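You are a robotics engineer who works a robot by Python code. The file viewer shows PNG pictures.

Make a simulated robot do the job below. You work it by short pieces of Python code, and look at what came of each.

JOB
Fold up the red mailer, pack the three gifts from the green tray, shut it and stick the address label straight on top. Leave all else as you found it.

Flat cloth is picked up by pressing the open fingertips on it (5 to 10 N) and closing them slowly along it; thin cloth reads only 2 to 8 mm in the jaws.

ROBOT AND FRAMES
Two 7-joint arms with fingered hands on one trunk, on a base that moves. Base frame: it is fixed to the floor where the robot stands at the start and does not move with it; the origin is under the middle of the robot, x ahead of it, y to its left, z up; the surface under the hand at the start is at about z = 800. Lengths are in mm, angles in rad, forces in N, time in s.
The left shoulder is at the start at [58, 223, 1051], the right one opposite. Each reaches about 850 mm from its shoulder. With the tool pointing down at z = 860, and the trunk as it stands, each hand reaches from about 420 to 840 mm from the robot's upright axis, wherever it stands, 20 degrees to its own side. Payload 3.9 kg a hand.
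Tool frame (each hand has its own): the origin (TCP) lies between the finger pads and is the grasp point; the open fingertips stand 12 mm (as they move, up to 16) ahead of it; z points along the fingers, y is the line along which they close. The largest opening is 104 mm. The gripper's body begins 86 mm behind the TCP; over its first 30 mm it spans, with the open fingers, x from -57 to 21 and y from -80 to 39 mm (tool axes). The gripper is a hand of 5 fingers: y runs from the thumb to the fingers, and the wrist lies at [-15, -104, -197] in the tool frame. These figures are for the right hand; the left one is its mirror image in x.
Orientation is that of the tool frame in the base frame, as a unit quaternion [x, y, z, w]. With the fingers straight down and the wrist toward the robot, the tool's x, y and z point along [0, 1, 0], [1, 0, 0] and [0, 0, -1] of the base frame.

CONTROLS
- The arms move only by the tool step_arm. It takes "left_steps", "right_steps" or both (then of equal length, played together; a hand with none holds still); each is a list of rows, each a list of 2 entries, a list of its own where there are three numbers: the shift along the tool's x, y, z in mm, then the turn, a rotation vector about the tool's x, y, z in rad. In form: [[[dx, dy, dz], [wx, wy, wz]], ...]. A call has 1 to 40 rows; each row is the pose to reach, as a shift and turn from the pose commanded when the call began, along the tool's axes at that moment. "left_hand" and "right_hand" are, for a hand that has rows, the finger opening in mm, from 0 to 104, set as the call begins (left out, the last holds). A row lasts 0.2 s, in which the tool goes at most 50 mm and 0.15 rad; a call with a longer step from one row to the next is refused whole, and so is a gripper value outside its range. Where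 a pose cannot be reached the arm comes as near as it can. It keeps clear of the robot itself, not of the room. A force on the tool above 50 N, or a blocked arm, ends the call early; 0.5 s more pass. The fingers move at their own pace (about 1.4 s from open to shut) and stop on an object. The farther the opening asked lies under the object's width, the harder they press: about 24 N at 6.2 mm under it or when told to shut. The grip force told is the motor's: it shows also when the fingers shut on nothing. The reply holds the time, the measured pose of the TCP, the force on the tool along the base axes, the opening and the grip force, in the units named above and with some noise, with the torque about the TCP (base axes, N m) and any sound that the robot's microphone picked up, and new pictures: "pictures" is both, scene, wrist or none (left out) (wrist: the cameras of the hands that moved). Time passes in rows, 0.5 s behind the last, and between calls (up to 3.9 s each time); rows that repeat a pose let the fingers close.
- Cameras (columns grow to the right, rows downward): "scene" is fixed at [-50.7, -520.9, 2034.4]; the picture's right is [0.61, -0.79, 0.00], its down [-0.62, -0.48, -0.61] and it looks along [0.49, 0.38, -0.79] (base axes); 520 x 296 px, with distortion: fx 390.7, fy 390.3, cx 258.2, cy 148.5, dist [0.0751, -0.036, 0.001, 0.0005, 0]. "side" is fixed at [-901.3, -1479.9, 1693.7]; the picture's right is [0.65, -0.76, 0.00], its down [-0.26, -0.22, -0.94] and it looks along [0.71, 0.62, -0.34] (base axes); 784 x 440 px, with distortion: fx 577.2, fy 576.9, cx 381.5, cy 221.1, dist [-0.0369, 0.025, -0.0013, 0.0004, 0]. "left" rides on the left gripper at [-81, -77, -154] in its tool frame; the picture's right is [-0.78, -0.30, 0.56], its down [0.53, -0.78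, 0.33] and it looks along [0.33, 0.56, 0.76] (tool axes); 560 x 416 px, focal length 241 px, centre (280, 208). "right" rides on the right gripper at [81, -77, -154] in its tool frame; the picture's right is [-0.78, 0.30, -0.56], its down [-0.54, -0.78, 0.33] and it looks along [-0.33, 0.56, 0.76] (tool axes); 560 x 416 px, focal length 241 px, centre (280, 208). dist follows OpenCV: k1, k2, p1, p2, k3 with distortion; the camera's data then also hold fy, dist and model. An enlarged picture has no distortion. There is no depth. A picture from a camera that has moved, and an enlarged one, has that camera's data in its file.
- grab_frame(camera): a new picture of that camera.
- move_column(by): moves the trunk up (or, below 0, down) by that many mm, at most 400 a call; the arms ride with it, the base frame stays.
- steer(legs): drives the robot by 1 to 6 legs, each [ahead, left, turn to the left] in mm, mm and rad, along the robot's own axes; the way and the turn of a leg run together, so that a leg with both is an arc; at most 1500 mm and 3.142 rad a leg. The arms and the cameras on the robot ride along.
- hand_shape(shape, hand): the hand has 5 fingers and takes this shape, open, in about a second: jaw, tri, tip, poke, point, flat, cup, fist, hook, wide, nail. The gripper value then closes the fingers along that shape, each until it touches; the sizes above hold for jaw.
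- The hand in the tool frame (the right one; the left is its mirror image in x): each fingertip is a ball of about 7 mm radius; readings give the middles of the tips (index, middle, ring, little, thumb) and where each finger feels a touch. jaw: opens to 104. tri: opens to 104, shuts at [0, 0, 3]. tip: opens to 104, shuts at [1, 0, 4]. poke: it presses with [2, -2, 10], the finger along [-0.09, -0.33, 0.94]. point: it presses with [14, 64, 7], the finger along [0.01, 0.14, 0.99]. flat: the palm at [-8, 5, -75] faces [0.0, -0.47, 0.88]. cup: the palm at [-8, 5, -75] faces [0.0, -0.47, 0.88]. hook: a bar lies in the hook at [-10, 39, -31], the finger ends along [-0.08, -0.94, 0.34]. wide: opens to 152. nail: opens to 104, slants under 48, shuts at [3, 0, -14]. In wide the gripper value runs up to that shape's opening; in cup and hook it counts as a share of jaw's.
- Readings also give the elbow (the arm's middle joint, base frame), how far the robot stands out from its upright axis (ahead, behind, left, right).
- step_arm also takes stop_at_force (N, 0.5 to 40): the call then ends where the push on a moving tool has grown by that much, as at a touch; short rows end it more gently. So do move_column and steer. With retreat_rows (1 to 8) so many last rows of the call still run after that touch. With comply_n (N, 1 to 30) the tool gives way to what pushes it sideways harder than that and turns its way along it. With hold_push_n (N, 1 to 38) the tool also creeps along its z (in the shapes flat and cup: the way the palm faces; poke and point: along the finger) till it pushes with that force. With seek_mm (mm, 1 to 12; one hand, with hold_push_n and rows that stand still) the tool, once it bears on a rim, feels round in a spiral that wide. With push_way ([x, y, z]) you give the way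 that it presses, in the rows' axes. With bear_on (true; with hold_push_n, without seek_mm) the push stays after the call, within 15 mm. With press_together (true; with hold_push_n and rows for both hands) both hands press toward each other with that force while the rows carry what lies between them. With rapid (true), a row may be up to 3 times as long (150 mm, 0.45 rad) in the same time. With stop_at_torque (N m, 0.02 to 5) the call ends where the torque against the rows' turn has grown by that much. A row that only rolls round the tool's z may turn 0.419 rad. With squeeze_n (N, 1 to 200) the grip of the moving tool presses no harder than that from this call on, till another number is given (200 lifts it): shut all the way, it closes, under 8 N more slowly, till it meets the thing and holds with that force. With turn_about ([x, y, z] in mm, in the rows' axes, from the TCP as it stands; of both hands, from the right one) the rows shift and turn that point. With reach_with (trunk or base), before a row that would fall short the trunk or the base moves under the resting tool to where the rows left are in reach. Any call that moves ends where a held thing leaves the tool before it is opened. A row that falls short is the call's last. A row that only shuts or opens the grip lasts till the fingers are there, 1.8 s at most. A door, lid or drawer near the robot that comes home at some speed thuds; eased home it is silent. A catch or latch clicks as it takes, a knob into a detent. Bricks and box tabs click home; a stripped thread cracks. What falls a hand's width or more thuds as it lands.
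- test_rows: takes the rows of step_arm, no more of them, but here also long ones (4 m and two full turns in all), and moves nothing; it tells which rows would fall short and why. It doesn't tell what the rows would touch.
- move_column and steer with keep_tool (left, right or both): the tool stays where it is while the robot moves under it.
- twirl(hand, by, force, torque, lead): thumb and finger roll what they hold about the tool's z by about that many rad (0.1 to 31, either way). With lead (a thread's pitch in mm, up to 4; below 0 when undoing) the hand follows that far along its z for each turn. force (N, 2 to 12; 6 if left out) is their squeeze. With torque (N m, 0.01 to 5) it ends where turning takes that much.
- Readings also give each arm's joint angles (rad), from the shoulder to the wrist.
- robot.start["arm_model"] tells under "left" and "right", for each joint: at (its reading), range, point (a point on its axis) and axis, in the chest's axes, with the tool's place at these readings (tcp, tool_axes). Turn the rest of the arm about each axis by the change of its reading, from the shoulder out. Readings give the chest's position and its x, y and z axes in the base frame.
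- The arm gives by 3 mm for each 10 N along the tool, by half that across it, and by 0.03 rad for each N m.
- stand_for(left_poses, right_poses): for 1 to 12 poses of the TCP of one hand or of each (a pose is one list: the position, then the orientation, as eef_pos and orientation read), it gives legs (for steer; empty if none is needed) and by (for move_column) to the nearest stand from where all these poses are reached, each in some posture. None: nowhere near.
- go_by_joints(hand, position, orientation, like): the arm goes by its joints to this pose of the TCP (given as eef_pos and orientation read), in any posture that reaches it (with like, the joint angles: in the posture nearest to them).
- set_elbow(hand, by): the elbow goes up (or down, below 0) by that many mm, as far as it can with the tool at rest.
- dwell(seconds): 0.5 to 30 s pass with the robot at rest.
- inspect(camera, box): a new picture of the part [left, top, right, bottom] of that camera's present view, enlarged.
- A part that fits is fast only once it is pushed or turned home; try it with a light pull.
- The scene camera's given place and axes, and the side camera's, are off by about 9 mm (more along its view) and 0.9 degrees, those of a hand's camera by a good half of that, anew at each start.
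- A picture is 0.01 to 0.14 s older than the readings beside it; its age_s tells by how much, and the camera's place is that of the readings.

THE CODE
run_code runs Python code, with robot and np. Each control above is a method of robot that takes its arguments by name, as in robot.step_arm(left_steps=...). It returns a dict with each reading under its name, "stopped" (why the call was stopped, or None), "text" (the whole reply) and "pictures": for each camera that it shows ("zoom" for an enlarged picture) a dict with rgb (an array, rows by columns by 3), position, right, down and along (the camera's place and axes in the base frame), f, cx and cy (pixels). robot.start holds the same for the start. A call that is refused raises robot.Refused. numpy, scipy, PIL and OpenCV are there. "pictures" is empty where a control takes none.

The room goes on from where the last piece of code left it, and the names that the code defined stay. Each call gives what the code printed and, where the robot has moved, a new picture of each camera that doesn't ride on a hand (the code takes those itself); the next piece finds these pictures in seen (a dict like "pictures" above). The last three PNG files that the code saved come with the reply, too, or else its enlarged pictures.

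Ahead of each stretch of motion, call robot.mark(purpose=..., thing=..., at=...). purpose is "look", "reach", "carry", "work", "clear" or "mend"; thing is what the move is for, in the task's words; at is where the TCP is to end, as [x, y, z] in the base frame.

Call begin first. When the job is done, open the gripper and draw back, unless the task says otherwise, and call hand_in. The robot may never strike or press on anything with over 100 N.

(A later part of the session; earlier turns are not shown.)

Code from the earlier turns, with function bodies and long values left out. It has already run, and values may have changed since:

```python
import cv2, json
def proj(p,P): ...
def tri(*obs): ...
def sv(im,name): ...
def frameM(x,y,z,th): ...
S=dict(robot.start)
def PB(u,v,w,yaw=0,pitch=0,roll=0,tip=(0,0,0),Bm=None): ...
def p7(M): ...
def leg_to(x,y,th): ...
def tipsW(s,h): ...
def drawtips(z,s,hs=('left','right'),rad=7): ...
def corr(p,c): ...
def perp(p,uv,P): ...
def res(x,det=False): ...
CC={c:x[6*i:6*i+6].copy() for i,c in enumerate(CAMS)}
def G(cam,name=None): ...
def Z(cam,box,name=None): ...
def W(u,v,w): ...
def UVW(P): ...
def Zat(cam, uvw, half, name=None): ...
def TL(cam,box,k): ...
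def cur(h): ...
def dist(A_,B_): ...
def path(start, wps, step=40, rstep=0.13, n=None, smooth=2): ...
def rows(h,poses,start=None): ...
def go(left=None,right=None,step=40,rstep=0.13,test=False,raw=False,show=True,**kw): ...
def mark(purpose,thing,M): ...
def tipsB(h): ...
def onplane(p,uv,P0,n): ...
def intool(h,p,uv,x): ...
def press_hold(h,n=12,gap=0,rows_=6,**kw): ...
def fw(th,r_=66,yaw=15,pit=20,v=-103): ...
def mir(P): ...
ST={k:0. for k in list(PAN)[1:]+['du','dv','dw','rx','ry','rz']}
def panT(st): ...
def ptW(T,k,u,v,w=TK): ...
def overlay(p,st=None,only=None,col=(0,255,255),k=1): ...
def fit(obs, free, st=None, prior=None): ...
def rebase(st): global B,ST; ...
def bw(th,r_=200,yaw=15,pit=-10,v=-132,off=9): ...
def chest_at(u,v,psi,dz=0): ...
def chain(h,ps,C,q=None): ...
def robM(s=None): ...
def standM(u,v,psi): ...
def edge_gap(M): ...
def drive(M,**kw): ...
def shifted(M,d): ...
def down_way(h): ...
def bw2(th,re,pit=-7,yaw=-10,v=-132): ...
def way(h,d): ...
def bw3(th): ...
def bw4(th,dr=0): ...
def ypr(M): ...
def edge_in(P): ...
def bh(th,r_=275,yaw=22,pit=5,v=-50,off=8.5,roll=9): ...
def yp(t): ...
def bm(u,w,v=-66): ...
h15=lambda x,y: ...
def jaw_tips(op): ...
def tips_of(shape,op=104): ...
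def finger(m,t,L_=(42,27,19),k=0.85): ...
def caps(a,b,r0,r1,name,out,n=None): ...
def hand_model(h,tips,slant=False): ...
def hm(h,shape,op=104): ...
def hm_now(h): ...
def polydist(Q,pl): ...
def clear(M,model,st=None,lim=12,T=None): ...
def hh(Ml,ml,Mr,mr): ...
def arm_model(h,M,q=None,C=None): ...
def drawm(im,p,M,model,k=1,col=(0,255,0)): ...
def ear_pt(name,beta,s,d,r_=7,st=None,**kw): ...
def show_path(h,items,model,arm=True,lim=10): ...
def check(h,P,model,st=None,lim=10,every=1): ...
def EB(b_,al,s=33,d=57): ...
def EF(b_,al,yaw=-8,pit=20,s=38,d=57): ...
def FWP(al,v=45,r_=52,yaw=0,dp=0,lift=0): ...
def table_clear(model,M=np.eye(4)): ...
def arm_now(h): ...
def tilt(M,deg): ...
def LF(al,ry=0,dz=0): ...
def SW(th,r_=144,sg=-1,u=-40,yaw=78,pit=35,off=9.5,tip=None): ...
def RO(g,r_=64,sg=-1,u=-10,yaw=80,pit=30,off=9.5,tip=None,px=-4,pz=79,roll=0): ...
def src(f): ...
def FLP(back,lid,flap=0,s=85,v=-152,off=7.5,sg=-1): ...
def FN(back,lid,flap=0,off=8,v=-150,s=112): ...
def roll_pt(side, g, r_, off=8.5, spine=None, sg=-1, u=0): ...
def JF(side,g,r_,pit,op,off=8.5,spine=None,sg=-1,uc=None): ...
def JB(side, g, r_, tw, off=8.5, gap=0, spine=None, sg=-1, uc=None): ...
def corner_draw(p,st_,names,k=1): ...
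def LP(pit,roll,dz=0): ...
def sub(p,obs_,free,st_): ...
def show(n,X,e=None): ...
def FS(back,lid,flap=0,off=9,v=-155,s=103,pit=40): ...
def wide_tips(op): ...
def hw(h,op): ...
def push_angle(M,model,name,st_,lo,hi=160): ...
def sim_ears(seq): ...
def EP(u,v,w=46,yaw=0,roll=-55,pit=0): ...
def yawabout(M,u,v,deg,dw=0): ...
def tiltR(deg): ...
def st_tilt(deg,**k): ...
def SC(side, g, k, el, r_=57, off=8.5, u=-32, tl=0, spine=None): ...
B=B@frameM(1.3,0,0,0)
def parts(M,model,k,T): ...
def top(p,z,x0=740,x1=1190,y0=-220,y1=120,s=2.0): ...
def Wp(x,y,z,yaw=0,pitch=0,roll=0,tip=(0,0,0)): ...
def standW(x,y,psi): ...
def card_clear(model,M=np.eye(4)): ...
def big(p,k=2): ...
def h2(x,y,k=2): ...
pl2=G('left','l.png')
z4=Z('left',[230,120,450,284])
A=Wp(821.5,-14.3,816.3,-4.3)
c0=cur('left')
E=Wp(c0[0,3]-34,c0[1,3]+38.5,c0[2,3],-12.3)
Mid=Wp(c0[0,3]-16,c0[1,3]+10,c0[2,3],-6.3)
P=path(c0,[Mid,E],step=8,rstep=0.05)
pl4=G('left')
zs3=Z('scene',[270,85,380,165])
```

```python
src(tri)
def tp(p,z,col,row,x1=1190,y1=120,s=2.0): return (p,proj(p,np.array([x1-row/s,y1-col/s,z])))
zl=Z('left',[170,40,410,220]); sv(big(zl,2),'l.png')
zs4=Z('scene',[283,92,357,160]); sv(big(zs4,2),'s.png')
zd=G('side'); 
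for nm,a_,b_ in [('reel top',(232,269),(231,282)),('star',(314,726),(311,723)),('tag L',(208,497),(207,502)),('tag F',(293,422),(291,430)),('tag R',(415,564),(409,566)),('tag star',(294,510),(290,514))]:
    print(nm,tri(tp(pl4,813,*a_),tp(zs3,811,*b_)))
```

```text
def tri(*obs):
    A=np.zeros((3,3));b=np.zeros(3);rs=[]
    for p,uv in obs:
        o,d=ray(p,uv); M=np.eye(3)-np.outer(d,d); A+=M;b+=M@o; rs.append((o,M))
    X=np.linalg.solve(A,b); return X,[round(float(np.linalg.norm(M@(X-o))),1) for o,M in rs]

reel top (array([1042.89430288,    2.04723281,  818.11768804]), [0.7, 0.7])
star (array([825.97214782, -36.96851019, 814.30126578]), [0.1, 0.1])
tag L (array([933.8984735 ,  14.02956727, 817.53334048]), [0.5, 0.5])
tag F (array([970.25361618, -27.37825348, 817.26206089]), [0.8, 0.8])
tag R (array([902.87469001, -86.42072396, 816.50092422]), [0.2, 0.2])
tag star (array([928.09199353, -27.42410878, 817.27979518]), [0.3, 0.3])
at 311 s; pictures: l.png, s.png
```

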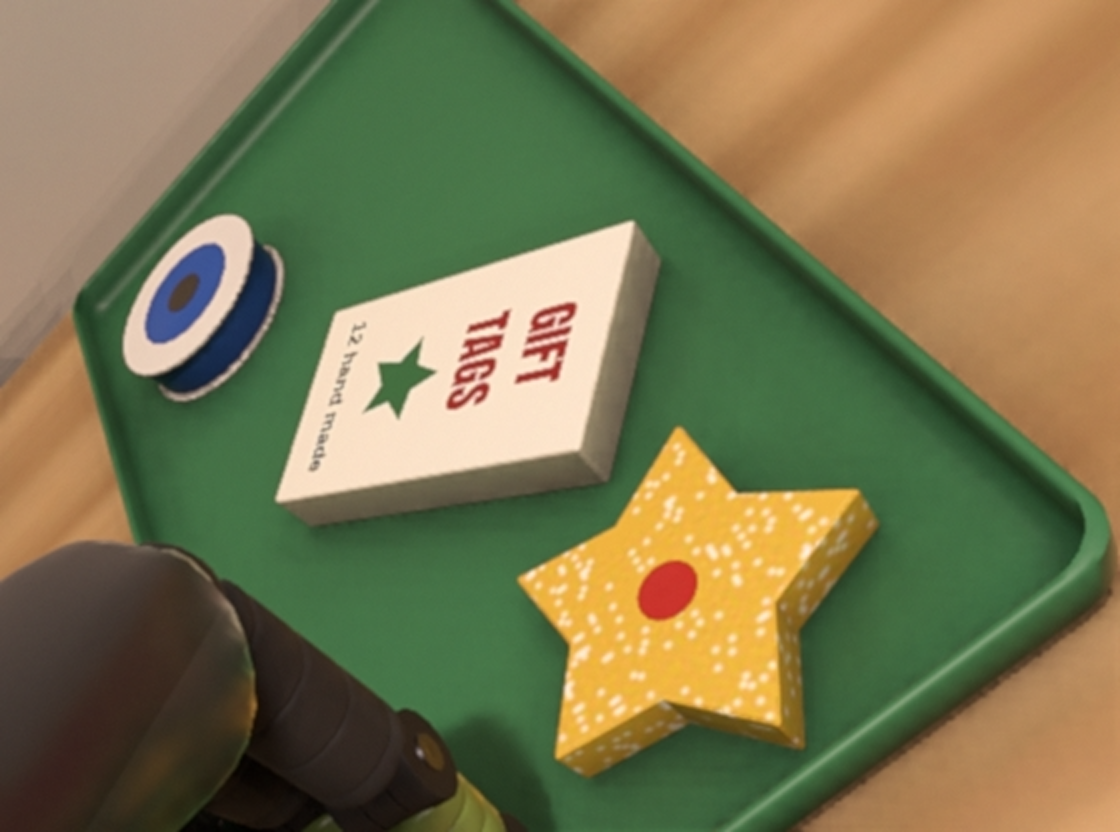

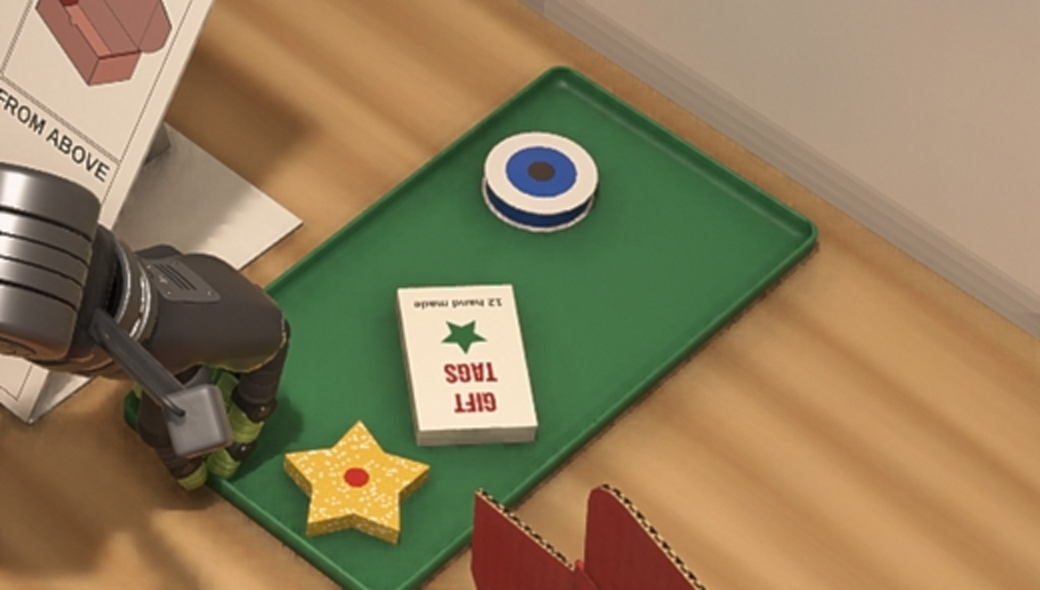

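```python
q0=np.array(S['left_joint angles'])
def ev(M,op,q=None):
    md=hm('left','jaw',op); am,q,e=arm_model('left',M,q0 if q is None else q)
    return round(e,1),np.round(q,2).tolist(),card_clear(md,M),card_clear(am),clear(M,md,lim=25),clear(np.eye(4),am,lim=30)
for roll in (0,5,10,15):
    for pitch in (0,-8,-15):
        M=Wp(918.4,-36.2,811.5,-48.7,pitch,roll,tip=(4,0,4)); print('tag',roll,pitch,ev(M,76))
for yaw in (0,-15,-30,-45):
    for roll in (0,10,20):
      for pitch in (0,10):
        M=Wp(1042.9,2,811.5,yaw,pitch,roll,tip=(2.5,0,4)); print('reel',yaw,roll,pitch,ev(M,76)[:4])
print([(j['range']) for j in robot.start['arm_model']['left']['joints']] if 'joints' in robot.start['arm_model']['left'] else robot.start['arm_model']['left'].keys())
```

```text
tag 0 0 (np.float64(0.0), [1.2, 1.1, -0.86, 1.21, 1.4, -1.07, -0.22], (-8, 'wrist'), (6, 'forearm'), {'table': (4, 'middle3')}, {})
tag 0 -8 (np.float64(0.0), [1.3, 1.0, -0.87, 1.08, 1.33, -1.25, -0.25], (8, 'wrist'), (14, 'forearm'), {'table': (-2, 'middle3')}, {})
tag 0 -15 (np.float64(0.0), [1.38, 0.91, -0.89, 0.94, 1.27, -1.38, -0.28], (25, 'wrist'), (23, 'forearm'), {'table': (-7, 'middle3')}, {})
tag 5 0 (np.float64(0.2), [1.19, 1.11, -0.87, 1.29, 1.3, -1.05, -0.16], (9, 'wrist'), (22, 'forearm'), {'table': (4, 'index3')}, {})
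tag 5 -8 (np.float64(0.2), [1.28, 1.02, -0.88, 1.17, 1.24, -1.23, -0.19], (23, 'wrist'), (30, 'forearm'), {'table': (-2, 'index3')}, {})
tag 5 -15 (np.float64(0.3), [1.36, 0.93, -0.9, 1.04, 1.19, -1.36, -0.22], (39, 'wrist'), (37, 'forearm'), {'table': (-8, 'index3')}, {})
tag 10 0 (np.float64(0.1), [1.18, 1.12, -0.89, 1.35, 1.19, -1.03, -0.1], (25, 'wrist'), (36, 'forearm'), {'table': (3, 'index3')}, {})
tag 10 -8 (np.float64(0.1), [1.27, 1.03, -0.89, 1.24, 1.14, -1.22, -0.13], (39, 'wrist'), (43, 'forearm'), {'table': (-3, 'index3')}, {})
tag 10 -15 (np.float64(0.1), [1.34, 0.94, -0.92, 1.12, 1.1, -1.35, -0.16], (55, 'wrist'), (50, 'forearm'), {'table': (-8, 'index3')}, {})
tag 15 0 (np.float64(0.0), [1.18, 1.13, -0.9, 1.42, 1.08, -1.03, -0.05], (40, 'wrist'), (49, 'forearm'), {'table': (2, 'index3')}, {})
tag 15 -8 (np.float64(0.0), [1.25, 1.03, -0.91, 1.31, 1.05, -1.21, -0.08], (55, 'wrist'), (56, 'forearm'), {'table': (-4, 'index3')}, {})
tag 15 -15 (np.float64(0.1), [1.32, 0.95, -0.93, 1.2, 1.01, -1.35, -0.11], (71, 'wrist'), (61, 'forearm'), {'table': (-9, 'index3')}, {})
reel 0 0 0 (np.float64(0.1), [1.51, 0.71, -0.87, 0.44, 0.8, -1.02, 0.35], (31, 'wrist'), (15, 'forearm'))
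reel 0 0 10 (np.float64(0.0), [1.32, 0.86, -0.87, 0.83, 0.68, -0.95, 0.62], (25, 'wrist'), (9, 'forearm'))
reel 0 10 0 (np.float64(0.3), [1.56, 0.61, -0.92, 0.33, 0.64, -1.03, 0.34], (62, 'wrist'), (46, 'forearm'))
reel 0 10 10 (np.float64(0.0), [1.36, 0.8, -0.91, 0.79, 0.53, -1.03, 0.6], (55, 'wrist'), (31, 'forearm'))
reel 0 20 0 (np.float64(3.6), [1.64, 0.45, -0.98, 0.06, 0.5, -0.97, 0.3], (96, 'wrist'), (86, 'forearm'))
reel 0 20 10 (np.float64(0.1), [1.4, 0.73, -0.96, 0.73, 0.4, -1.09, 0.57], (86, 'wrist'), (53, 'forearm'))
reel -15 0 0 (np.float64(0.3), [1.54, 0.71, -0.85, 0.33, 1.01, -0.96, -0.08], (14, 'wrist'), (-6, 'forearm'))
reel -15 0 10 (np.float64(0.0), [1.32, 0.9, -0.85, 0.78, 0.97, -0.84, 0.2], (-3, 'wrist'), (-21, 'forearm'))
reel -15 10 0 (np.float64(0.0), [1.5, 0.71, -0.89, 0.47, 0.82, -1.0, 0.06], (36, 'wrist'), (19, 'forearm'))
reel -15 10 10 (np.float64(0.0), [1.32, 0.88, -0.89, 0.84, 0.76, -0.89, 0.28], (20, 'wrist'), (5, 'forearm'))
reel -15 20 0 (np.float64(0.0), [1.49, 0.69, -0.94, 0.53, 0.64, -1.03, 0.14], (66, 'wrist'), (44, 'forearm'))
reel -15 20 10 (np.float64(0.0), [1.33, 0.85, -0.93, 0.87, 0.58, -0.95, 0.32], (48, 'wrist'), (26, 'forearm'))
reel -30 0 0 (np.float64(15.8), [1.53, 0.75, -0.85, 0.34, 1.22, -1.0, -0.43], (11, 'wrist'), (-26, 'forearm'))
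reel -30 0 10 (np.float64(0.0), [1.37, 0.87, -0.81, 0.6, 1.31, -0.84, -0.35], (-7, 'wrist'), (-41, 'forearm'))
reel -30 10 0 (np.float64(0.1), [1.51, 0.73, -0.87, 0.42, 1.04, -0.96, -0.34], (16, 'wrist'), (-2, 'forearm'))
reel -30 10 10 (np.float64(0.0), [1.32, 0.91, -0.86, 0.78, 1.09, -0.81, -0.18], (-5, 'wrist'), (-25, 'forearm'))
reel -30 20 0 (np.float64(0.1), [1.43, 0.78, -0.91, 0.64, 0.84, -0.97, -0.16], (36, 'wrist'), (17, 'forearm'))
reel -30 20 10 (np.float64(0.0), [1.3, 0.92, -0.9, 0.89, 0.86, -0.81, -0.04], (12, 'wrist'), (-2, 'forearm'))
reel -45 0 0 (np.float64(31.6), [1.5, 0.77, -0.77, 0.36, 1.31, -1.12, -0.74], (23, 'wrist'), (-38, 'forearm'))
reel -45 0 10 (np.float64(7.1), [1.63, 0.67, -0.74, 0.06, 1.52, -0.98, -1.11], (11, 'wrist'), (-36, 'forearm'))
reel -45 10 0 (np.float64(4.0), [1.63, 0.63, -0.83, 0.06, 1.26, -0.96, -0.92], (9, 'wrist'), (-15, 'forearm'))
reel -45 10 10 (np.float64(0.0), [1.38, 0.87, -0.81, 0.57, 1.42, -0.86, -0.75], (-5, 'wrist'), (-42, 'forearm'))
reel -45 20 0 (np.float64(0.3), [1.43, 0.82, -0.89, 0.62, 1.09, -0.92, -0.55], (12, 'wrist'), (-7, 'forearm'))
reel -45 20 10 (np.float64(0.1), [1.3, 0.94, -0.88, 0.81, 1.24, -0.75, -0.56], (-12, 'wrist'), (-29, 'forearm'))
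dict_keys(['at', 'range', 'point', 'axis', 'slides', 'tcp', 'tool_axes'])
at 311 s; pictures: none, as the robot has not moved
```

```python
ST['lid']=9.5; ST['back']=86
def chk(P,op,extra=None,h='left',lim=14,shape='jaw',q=None):
    md=hm(h,shape,op)
    if extra is not None: md=(np.vstack([md[0],extra]),np.r_[md[1],np.zeros(len(extra))],md[2]+['gift']*len(extra))
    q=np.array(S[h+'_joint angles']) if q is None else q; T=panT(ST); worst={}; emax=0; qs=[]
    for i,M in enumerate(P):
        am,q,e=arm_model(h,M,q); emax=max(emax,e); qs.append(q)
        c=clear(M,md,lim=lim,T=T); c.update({k+'*':v for k,v in clear(np.eye(4),am,lim=lim+10,T=T).items()})
        c['card']=card_clear(md,M); c['card*']=card_clear(am)
        for k,v in c.items():
            if k not in worst or v[0]<worst[k][0]: worst[k]=v+(i,)
    print(h,len(P),'rows; ik',round(emax,1),worst,'q_end',np.round(q,2)); return q
def up(M,d): M=M.copy(); M[2,3]+=d; return M
def wsh(M,d): M=M.copy(); M[:3,3]+=np.array(d,float); return M
TAGC=np.array([918.4,-36.2,804.3])
GT=Wp(918.4,-36.2,814.3,-48.7,0,7,tip=(10,0,4))
print('tips z',[(GT[:3,:3]@np.array([-t[0],t[1],t[2]])+GT[:3,3]).round(1).tolist() for t in jaw_tips(55)])
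c0=cur('left')
P1=[up(c0,1.5),up(c0,10)]+path(up(c0,10),[Wp(800,12,848,-17,0,2),Wp(880,-35,856,-43,0,7),up(GT,26)],step=28,rstep=0.11)+[up(GT,14),up(GT,5),GT]
q1=chk(P1,78)
# the gift in tool axes
Gt=frameM(918.4,-36.2,804.3,np.radians(-48.7)); rel=np.linalg.inv(GT)@Gt
pts=np.array([[a,b,c] for a in(-27.5,0,27.5) for b in(-45,-22,0,22,45) for c in(0,13)],float); ex=pts@rel[:3,:3].T+rel[:3,3]
def placeT(u,v,w,yaw,rel): return B@frameM(u,v,w,np.radians(yaw))@np.linalg.inv(rel)
PT=placeT(4,2,3.5,-84,rel)
P2=[up(GT,6),up(GT,20)]+path(up(GT,20),[up(wsh(GT,(-25,-5,0)),50),placeT(40,300,92,-42,rel),placeT(-12,200,108,-60,rel),placeT(-12,60,108,-80,rel),placeT(-2,8,88,-84,rel),up(PT,22)],step=34,rstep=0.12)+[up(PT,10),up(PT,3),PT]
q2=chk(P2,55,ex,q=q1); chk([PT,up(PT,40),up(PT,80),up(PT,110)],70,q=q2)
print(UVW(GT[:3,3]),UVW(PT[:3,3]),ypr(PT))
```

```text
tips z [[929.2, -72.6, 812.9], [941.9, -61.5, 814.4], [954.5, -51.7, 820.4], [963.9, -42.7, 837.8], [887.4, -16.2, 814.6]]
left 12 rows; ik 0.2 {'table': (6, 'index3', 11), 'card': (21, 'palm', 0), 'card*': (33, 'forearm', 11)} q_end [ 1.17  1.11 -0.85  1.34  1.24 -1.06 -0.12]
left 24 rows; ik 0.2 {'table': (4, 'gift', 23), 'card': (23, 'wrist', 0), 'card*': (35, 'forearm', 0), 'base': (0, 'gift', 23)} q_end [ 1.2   0.74 -1.02  1.97  1.26 -1.21 -0.19]
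left 4 rows; ik 0.2 {'base': (3, 'index3', 0), 'table': (6, 'index3', 0), 'card': (318, 'wrist', 0), 'card*': (126, 'elbow', 0)} q_end [ 1.42  0.7  -0.93  1.95  1.44 -1.41 -0.12]
[208.12710302 349.03371685  16.45149117] [-6.35589572  0.9115515  16.25149117] [-84.  -0.   7.]
at 311 s; pictures: none, as the robot has not moved
```

```python
mark('reach','gift tag box',GT)
r=go(left=P1,raw=True,left_hand=78,pictures='wrist')
print(cur('left')[:3,3].round(1),GT[:3,3].round(1))
pa=corr(r['pictures']['left'],CC['left'])
im=big(pa,2)
for P_ in [(933.9,14,817.3),(970.3,-27.4,817.3),(902.9,-86.4,817.3),(866.5,-45,817.3)]:
    uv=proj(pa,np.array(P_))*2+.5; cv2.circle(im,(int(uv[0]),int(uv[1])),3,(0,255,255),-1)
sv(im,'l.png')
if r['stopped'] is None and np.linalg.norm(S['left_force'])<6:
    r=go(left=[cur('left')],raw=True,left_hand=0)
    print(S['left_fingertips'])
```

```text
t 313.3 stopped: None
  l uvw [210.2 350.   16.2] F [0.8 0.1 0.5] w 78.6 g 0.1 q [1.18, 1.12, -0.85, 1.35, 1.25, -1.05, -0.12]
  r uvw [ -41.6 -272.3  227.2] F [0.5 0.1 0. ] w 43.8 g 0.0 q [1.41, 0.85, -0.62, 2.02, 1.26, -1.51, 0.41]
  > left joints allow a turn about the tool's z of: [1.047, -2.618]
  > stops so far: 1, the hardest at 50 N
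[912.8 -43.  816.8] [910.6 -43.1 817.1]
t 315.3 stopped: None
  l uvw [209.6 350.4  16.2] F [ 0.7 -0.4  1.5] w 48.0 g 11.8 q [1.18, 1.12, -0.85, 1.35, 1.25, -1.05, -0.12]
  r uvw [ -41.8 -272.4  227.2] F [-0.1  0.1  0.8] w 43.8 g 0.1 q [1.41, 0.85, -0.62, 2.02, 1.26, -1.51, 0.41]
  > left_touch: [[-7.0, 27.3, 6.4], [11.1, 25.1, 3.8], [27.1, 23.6, 2.8], -, [-0.8, -29.7, 3.1]]
  > left joints allow a turn about the tool's z of: [1.047, -2.618]
  > stops so far: 1, the hardest at 50 N
[[-5.9, 30.4, 4.2], [10.4, 29.5, 3.3], [26.6, 28.8, -0.5], [42.6, 26.4, -12.2], [-0.4, -35.4, 3.5]]
at 315 s; pictures: scene, side, l.png
```

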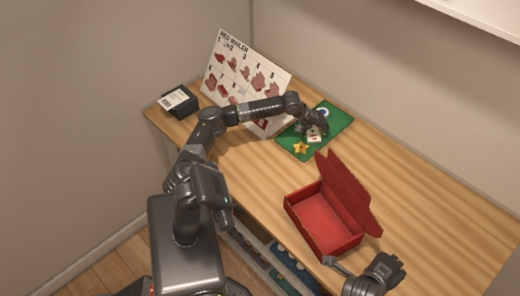

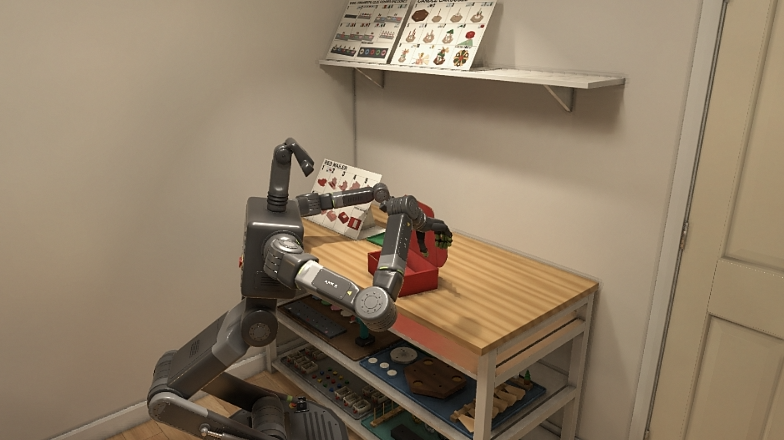

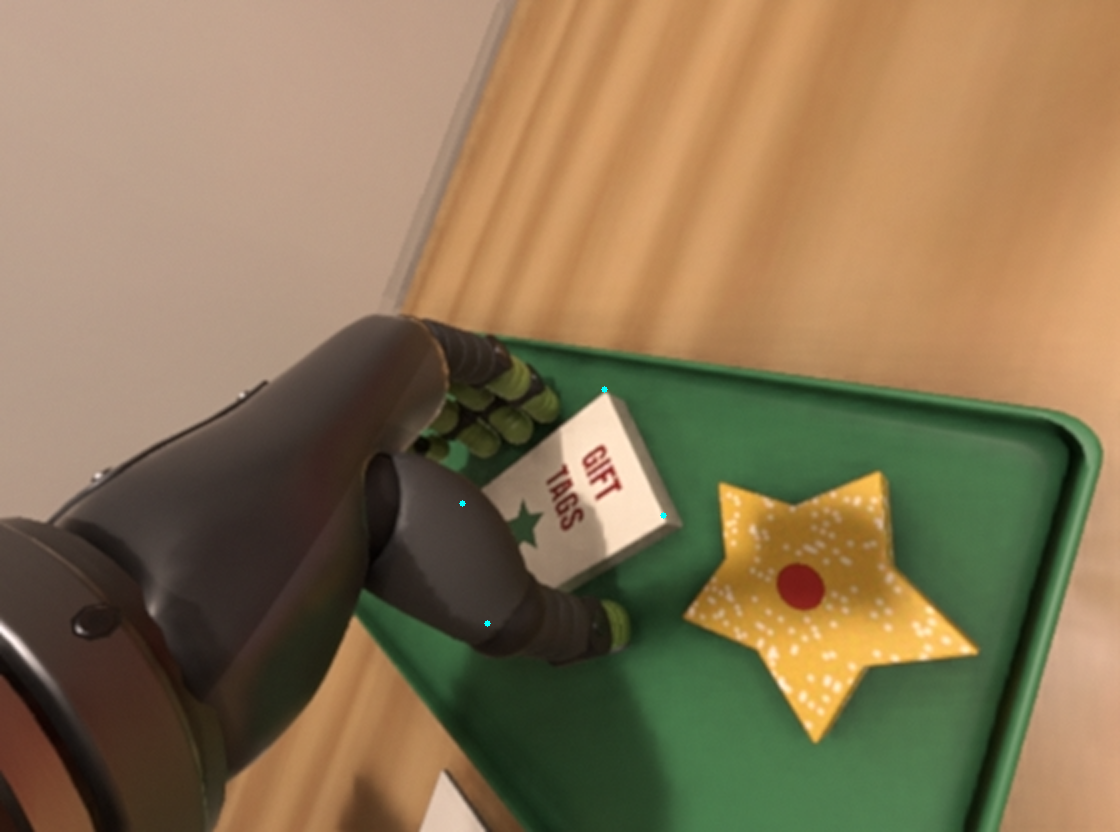

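```python
mark('carry','gift tag box',PT)
P2b=P2[:-1]+[up(PT,0.5)]
r=go(left=P2b,raw=True,pictures='wrist')
pa=corr(r['pictures']['left'],CC['left']); sv(overlay(pa,k=2,only=['base','front','back','rollL','rollR','lid']),'l.png')
print(UVW(PT[:3,3]),ypr(cur('left')))
```

```text
t 320.4 stopped: None
  l uvw [-6.7 -2.3 15.1] F [-0.3 -0.3  2. ] w 48.0 g 11.8 q [1.2, 0.74, -1.01, 1.98, 1.25, -1.22, -0.18]
  r uvw [ -42.  -272.4  227.9] F [ 0.2 -0.6  0.1] w 43.8 g 0.1 q [1.41, 0.85, -0.62, 2.02, 1.26, -1.51, 0.41]
  > left_touch: [[-6.4, 24.8, 4.2], [11.2, 24.5, 3.2], [27.6, 25.4, 5.1], -, [-0.3, -30.2, 3.0]]
  > left joints allow a turn about the tool's z of: [3.142, -2.618]
  > stops so far: 1, the hardest at 50 N
[-6.35589572  0.9115515  16.25149117] [-84.   -0.    7.3]
at 320 s; pictures: scene, side, l.png
```

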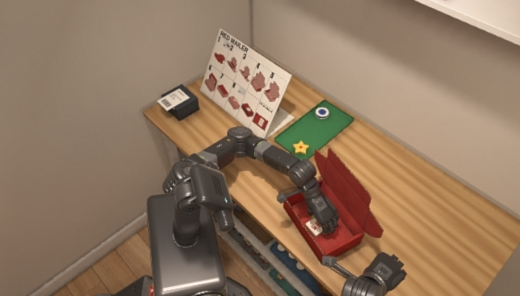

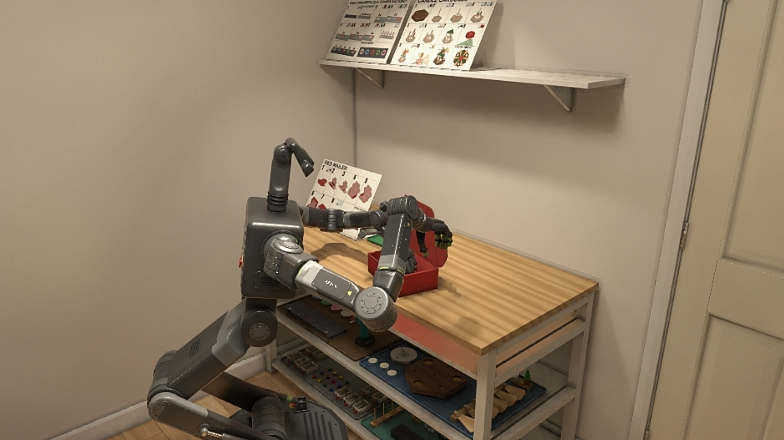

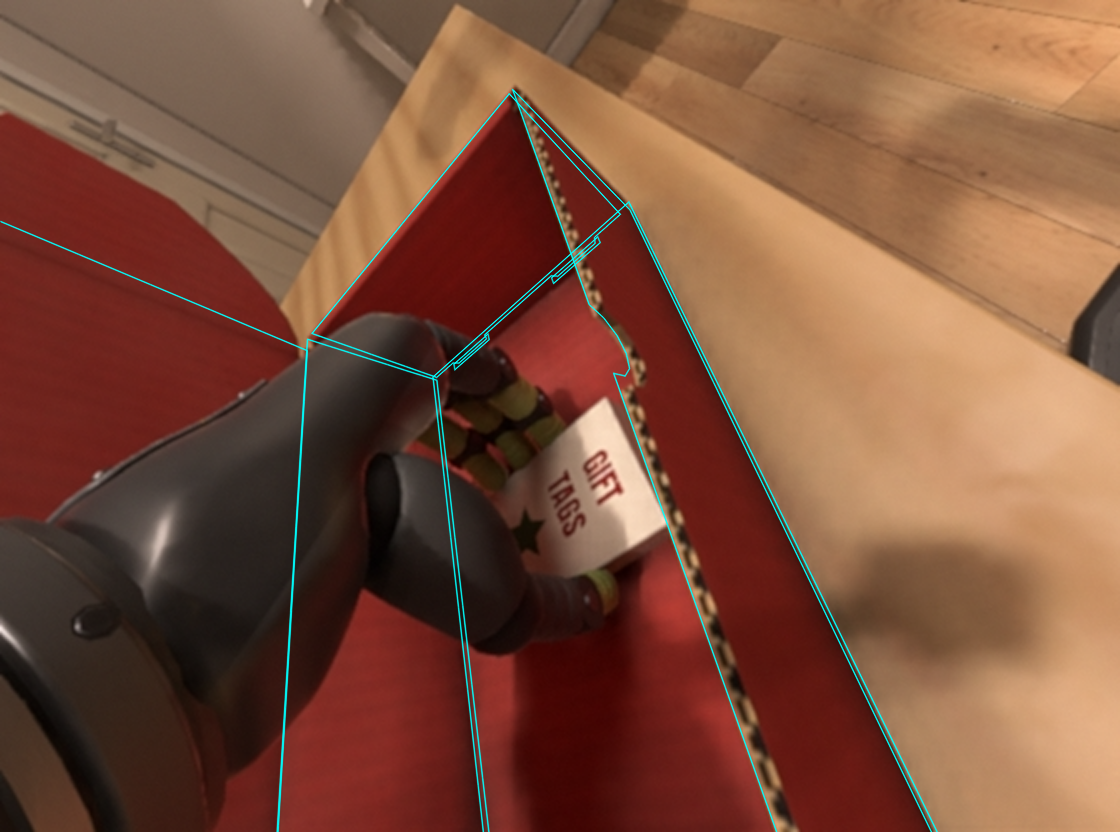

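```python
GS=Wp(826,-37,812.2,-39,1,1.5,tip=(2.5,-3.5,4.2))
print('tips',[(GS[:3,:3]@np.array([-t[0],t[1],t[2]])+GS[:3,3]).round(1).tolist() for t in jaw_tips(64)],UVW(GS[:3,3]),ypr(GS))
c0=cur('left')
P1=[c0,up(c0,4),up(c0,20)]+path(up(c0,20),[up(c0,72),PB(-18,45,112,-76,0,6),PB(-14,190,112,-50,0,4),PB(60,300,82,-24,1,2),up(GS,30)],step=36,rstep=0.12)+[up(GS,14),up(GS,5),GS]
q1=chk(P1,64)
Gs=frameM(826,-37,804.3,np.radians(-39)); relS=np.linalg.inv(GS)@Gs
pts=np.array([[35*np.cos(a),35*np.sin(a),c] for a in np.radians(np.arange(0,360,72)) for c in(0,10)]); exS=pts@relS[:3,:3].T+relS[:3,3]
PS=placeT(0,-63,4,-16.5,relS)
P2=[up(GS,6),up(GS,20)]+path(up(GS,20),[placeT(95,318,55,-16.5,relS),placeT(15,250,100,-16.5,relS),placeT(-15,170,104,-16.5,relS),placeT(-15,60,104,-16.5,relS),placeT(-6,-45,80,-16.5,relS),up(PS,24)],step=36,rstep=0.12)+[up(PS,10),up(PS,3),PS]
q2=chk(P2,50,exS,q=q1); chk([PS,up(PS,40),up(PS,80),up(PS,100)],70,q=q2)
```

```text
tips [[853.6, -70.4, 813.5], [864.4, -57.2, 813.4], [875.5, -44.9, 817.8], [883.6, -32.7, 834.5], [796.0, -16.0, 813.3]] [130.23785964 318.72405463  15.79354142] [-16.4   1.    1.5]
left 21 rows; ik 0.2 {'base': (1, 'index3', 0), 'table': (4, 'index3', 0), 'card': (73, 'palm', 20), 'card*': (91, 'forearm', 20)} q_end [ 1.03  1.33 -0.86  1.75  1.16 -1.    0.39]
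left 21 rows; ik 0.2 {'table': (4, 'gift', 20), 'card': (74, 'palm', 0), 'card*': (93, 'forearm', 0), 'lid': (10, 'ring1', 16), 'back': (9, 'ring1', 18), 'base': (1, 'gift', 20)} q_end [ 1.33  0.39 -1.24  1.95  0.6  -1.72  1.26]
left 4 rows; ik 0.2 {'base': (2, 'thumb3', 0), 'back': (5, 'ring2', 0), 'lid': (-1, 'ring1', 3), 'rollR': (13, 'index1', 0), 'table': (5, 'thumb3', 0), 'card': (456, 'palm', 0), 'card*': (166, 'elbow', 0)} q_end [ 1.5   0.35 -1.1   1.94  0.79 -1.88  1.21]
at 320 s; pictures: none, as the robot has not moved
```

```python
print(np.round(robot.start['arm_model']['left']['range'],2).tolist())
for u_,yw in((-15,-16.5),(-18,-16.5),(-18,-30),(-18,0)):
    PS=placeT(u_,-63,4,yw,relS); print(u_,yw)
    P2=[up(GS,6),up(GS,20)]+path(up(GS,20),[placeT(95,318,55,-16.5,relS),placeT(10,250,100,-16.5,relS),placeT(-28,170,104,-16.5,relS),placeT(-28,60,104,yw,relS),placeT(u_-6,-45,80,yw,relS),up(PS,24)],step=36,rstep=0.12)+[up(PS,10),up(PS,3),PS]
    q2=chk(P2,50,exS,q=q1,lim=25); chk([PS,up(PS,40),shifted(PS,(-6,10,80)),shifted(PS,(-14,40,100))],70,q=q2,lim=25)
```

```text
[[-1.15, 2.97], [-0.4, 2.57], [-2.57, 2.57], [0.03, 2.51], [-2.86, 2.86], [-2.01, 2.01], [-3.0, 3.0]]
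-15 -16.5
left 21 rows; ik 0.3 {'table': (4, 'gift', 20), 'card': (74, 'palm', 0), 'card*': (93, 'forearm', 0), 'front': (15, 'thumb2', 16), 'lid': (25, 'ring1', 16), 'earFR': (18, 'gift', 17), 'spineR': (16, 'index1', 17), 'rollR': (14, 'index1', 17), 'base': (1, 'gift', 20), 'earBR': (18, 'index1', 17), 'sideR': (21, 'index1', 17), 'back': (24, 'ring1', 18)} q_end [ 1.33  0.39 -1.26  1.99  0.6  -1.75  1.3 ]
left 4 rows; ik 0.2 {'base': (2, 'thumb3', 0), 'front': (10, 'thumb2', 0), 'back': (20, 'ring2', 0), 'earBR': (17, 'index1', 0), 'sideR': (20, 'index1', 0), 'spineR': (17, 'index1', 0), 'rollR': (13, 'index1', 0), 'table': (5, 'thumb3', 0), 'card': (438, 'little3', 3), 'card*': (167, 'elbow', 0), 'lid': (20, 'ring1', 1)} q_end [ 1.47  0.45 -1.07  2.12  0.84 -1.94  1.27]
-18 -16.5
left 21 rows; ik 0.3 {'table': (4, 'gift', 20), 'card': (74, 'palm', 0), 'card*': (93, 'forearm', 0), 'front': (12, 'thumb2', 16), 'earFR': (18, 'gift', 17), 'spineR': (16, 'index1', 17), 'rollR': (14, 'index1', 17), 'base': (1, 'gift', 20), 'earBR': (18, 'index1', 17), 'sideR': (21, 'index1', 17)} q_end [ 1.33  0.39 -1.26  2.    0.6  -1.75  1.3 ]
left 4 rows; ik 0.2 {'base': (2, 'thumb3', 0), 'front': (7, 'thumb2', 0), 'back': (23, 'ring2', 0), 'earBR': (17, 'index1', 0), 'sideR': (20, 'index1', 0), 'spineR': (17, 'index1', 0), 'rollR': (13, 'index1', 0), 'table': (5, 'thumb3', 0), 'card': (439, 'little3', 3), 'card*': (167, 'elbow', 0), 'lid': (23, 'ring1', 1)} q_end [ 1.47  0.44 -1.07  2.13  0.84 -1.95  1.28]
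-18 -30
left 21 rows; ik 0.3 {'table': (4, 'gift', 20), 'card': (74, 'palm', 0), 'card*': (93, 'forearm', 0), 'front': (13, 'thumb1', 18), 'earBR': (7, 'index1', 18), 'sideR': (10, 'index1', 17), 'spineR': (5, 'index1', 17), 'rollR': (4, 'index1', 17), 'base': (1, 'gift', 20), 'earFR': (18, 'index1', 20)} q_end [ 1.29  0.45 -1.21  2.03  0.65 -1.6   1.07]
left 4 rows; ik 0.2 {'base': (2, 'thumb3', 0), 'front': (10, 'thumb2', 0), 'back': (22, 'little2', 0), 'earFR': (19, 'index1', 0), 'earBR': (5, 'index1', 0), 'sideR': (8, 'index1', 0), 'spineR': (6, 'index2', 1), 'rollR': (2, 'index1', 0), 'table': (5, 'thumb3', 0), 'card': (439, 'wrist', 0), 'card*': (152, 'elbow', 0), 'lid': (22, 'little1', 1)} q_end [ 1.45  0.51 -1.03  2.15  0.91 -1.79  1.05]
-18 0
left 21 rows; ik 0.3 {'table': (4, 'gift', 20), 'card': (74, 'palm', 0), 'card*': (93, 'forearm', 0), 'front': (12, 'thumb2', 16), 'rollR': (17, 'gift', 17), 'base': (1, 'gift', 20), 'earFR': (20, 'gift', 17), 'earBR': (23, 'gift', 17), 'sideR': (23, 'gift', 17)} q_end [ 1.5   0.33 -1.45  1.94  0.72 -1.85  1.69]
left 4 rows; ik 0.2 {'base': (2, 'thumb3', 0), 'front': (7, 'thumb2', 0), 'rollR': (24, 'palm', 0), 'table': (5, 'thumb3', 0), 'card': (425, 'little3', 3), 'card*': (196, 'elbow', 0)} q_end [ 1.69  0.42 -1.31  2.08  0.97 -1.98  1.68]
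at 320 s; pictures: none, as the robot has not moved
```

```python
mark('reach','star',GS)
r=go(left=P1,raw=True,left_hand=64,pictures='wrist')
print(cur('left')[:3,3].round(1),GS[:3,3].round(1))
pa=corr(r['pictures']['left'],CC['left']); im=big(pa,2)
if r['stopped'] is None and np.linalg.norm(S['left_force'])<6:
    r=go(left=[cur('left')],raw=True,left_hand=0,pictures='wrist')
    print(S['left_fingertips']); pb=corr(r['pictures']['left'],CC['left']); im=np.hstack([im[200:800,300:900],big(pb,2)[200:800,300:900]])
sv(im,'l.png')
```

```text
t 325.8 stopped: None
  l uvw [130.4 320.8  15.8] F [ 0.1  0.6 -0.3] w 63.9 g 0.0 q [1.05, 1.34, -0.87, 1.76, 1.17, -1.01, 0.39]
  r uvw [ -42.1 -271.9  228.5] F [-0.7 -0.1  0.6] w 43.8 g 0.1 q [1.41, 0.85, -0.62, 2.02, 1.26, -1.51, 0.41]
  > left joints allow a turn about the tool's z of: [2.793, -2.967]
  > stops so far: 1, the hardest at 50 N
[828.  -39.3 816.4] [827.  -41.2 816.4]
t 327.0 stopped: None
  l uvw [130.3 321.   16. ] F [0.8 0.3 0. ] w 54.0 g 11.9 q [1.05, 1.34, -0.87, 1.76, 1.17, -1.01, 0.39]
  r uvw [ -42.1 -271.8  228.6] F [0.1 1.2 0.6] w 43.8 g 0.1 q [1.41, 0.85, -0.62, 2.02, 1.26, -1.51, 0.41]
  > left_touch: [[-3.9, 31.2, 3.6], [7.5, 30.9, 4.7], -, -, [-0.6, -29.7, 3.2]]
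  > left joints allow a turn about the tool's z of: [2.793, -2.967]
  > stops so far: 1, the hardest at 50 N
[[-5.4, 34.5, 3.6], [10.5, 35.2, 4.3], [28.0, 29.0, 0.2], [43.3, 30.5, -12.0], [-0.3, -35.2, 3.0]]
at 327 s; pictures: scene, side, l.png
```

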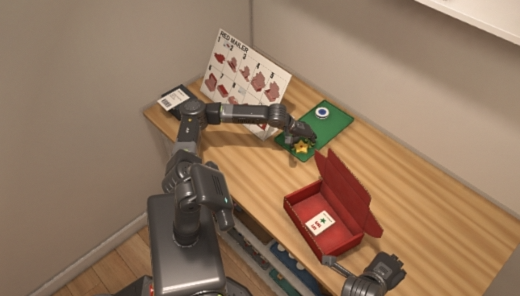

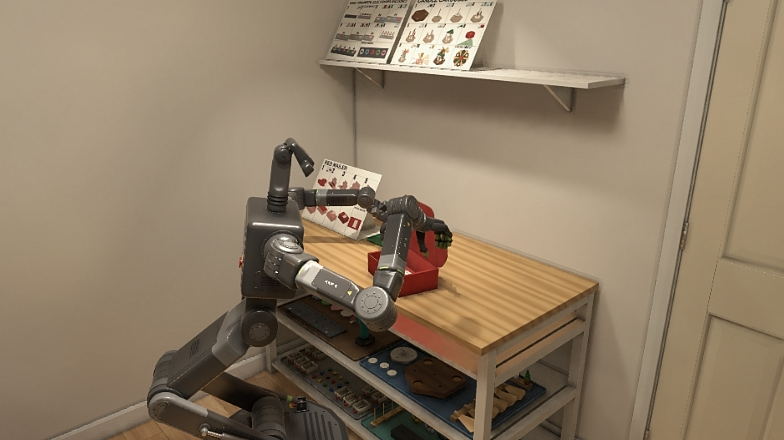

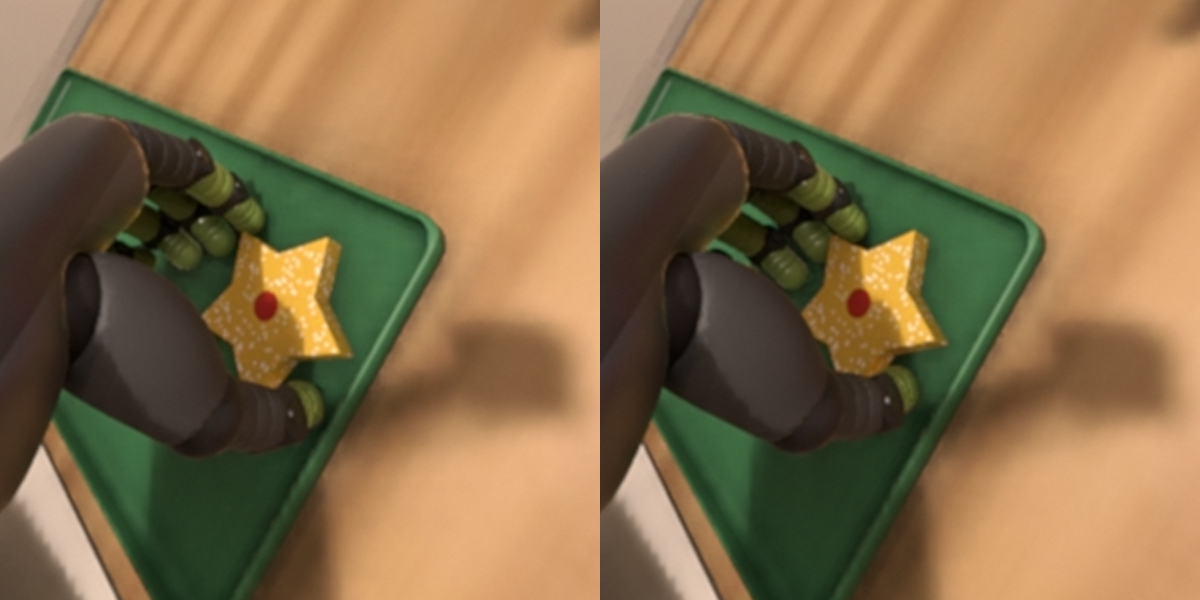

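```python
def topB(p,w,u0=-110,u1=110,v0=-150,v1=150,s=3.0):
    us=np.arange(u1,u0,-1/s); vs=np.arange(v1,v0,-1/s); U,V=np.meshgrid(us,vs,indexing='ij'); P=np.c_[U.ravel(),V.ravel(),np.full(U.size,w)]@B[:3,:3].T+B[:3,3]
    uv=proj(p,P).astype(np.float32); im=cv2.remap(np.ascontiguousarray(p['rgb']),uv[:,0].reshape(U.shape),uv[:,1].reshape(U.shape),cv2.INTER_CUBIC)
    for x in range(int(np.ceil(u0/25)*25),u1,25): r_=int((u1-x)*s); im[min(r_,im.shape[0]-1),::5]=255; cv2.putText(im,str(x),(2,r_-2),0,0.4,(255,255,255),1)
    for y in range(int(np.ceil(v0/25)*25),v1,25): c_=int((v1-y)*s); im[::5,min(c_,im.shape[1]-1)]=255; cv2.putText(im,str(y),(c_+2,12),0,0.4,(255,255,255),1)
    return im
zb=Zat('scene',(0,0,20),210); sv(topB(zb,16),'t1.png')
```

```text
at 327 s; pictures: t1.png
```

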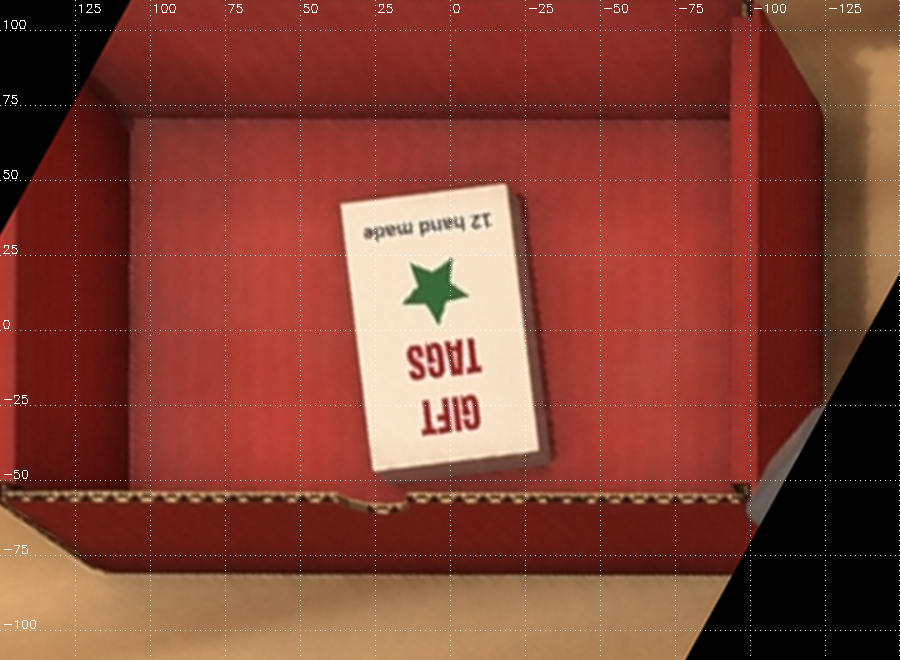

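```python
u_,yw=-12,-16.5
PS=placeT(u_,-62,4.2,yw,relS); c0=cur('left')
P2=[up(c0,6),up(c0,20)]+path(up(c0,20),[placeT(95,318,55,-16.5,relS),placeT(10,250,100,-16.5,relS),placeT(-26,170,104,-16.5,relS),placeT(-24,50,104,yw,relS),placeT(u_-3,-45,80,yw,relS),up(PS,24)],step=36,rstep=0.12)+[up(PS,10),up(PS,3),PS]
q2=chk(P2,54,exS,lim=20)
mark('carry','star',PS)
r=go(left=P2,raw=True,pictures='wrist')
pa=corr(r['pictures']['left'],CC['left']); sv(big(pa,2),'l.png')
print(UVW(PS[:3,3]),ypr(cur('left')))
```

```text
left 21 rows; ik 0.2 {'table': (4, 'gift', 20), 'card': (73, 'palm', 0), 'card*': (92, 'forearm', 0), 'lid': (19, 'ring1', 15), 'front': (17, 'thumb1', 18), 'earFR': (19, 'gift', 17), 'earBR': (18, 'index1', 17), 'spineR': (17, 'index1', 17), 'rollR': (15, 'index1', 17), 'base': (1, 'gift', 20), 'back': (20, 'ring1', 20)} q_end [ 1.34  0.39 -1.26  1.99  0.61 -1.74  1.29]
t 332.3 stopped: None
  l uvw [-10.4 -65.4  17.9] F [ 1.  -0.9 -0.2] w 53.1 g 11.3 q [1.45, 0.43, -1.39, 2.01, 0.68, -1.68, 1.4]
  r uvw [ -43.  -273.2  227.3] F [ 0.1 -0.3  0.3] w 43.8 g 0.0 q [1.41, 0.85, -0.62, 2.02, 1.26, -1.51, 0.41]
  > left_touch: [[-3.3, 31.0, 4.0], [8.3, 31.1, 4.5], -, -, [-0.8, -29.9, 3.2]]
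  > left joints allow a turn about the tool's z of: [4.014, -1.745]
  > stops so far: 1, the hardest at 50 N
[ -9.45639361 -65.47624465  16.29354142] [-16.5   1.5   1.6]
at 332 s; pictures: scene, side, l.png
```

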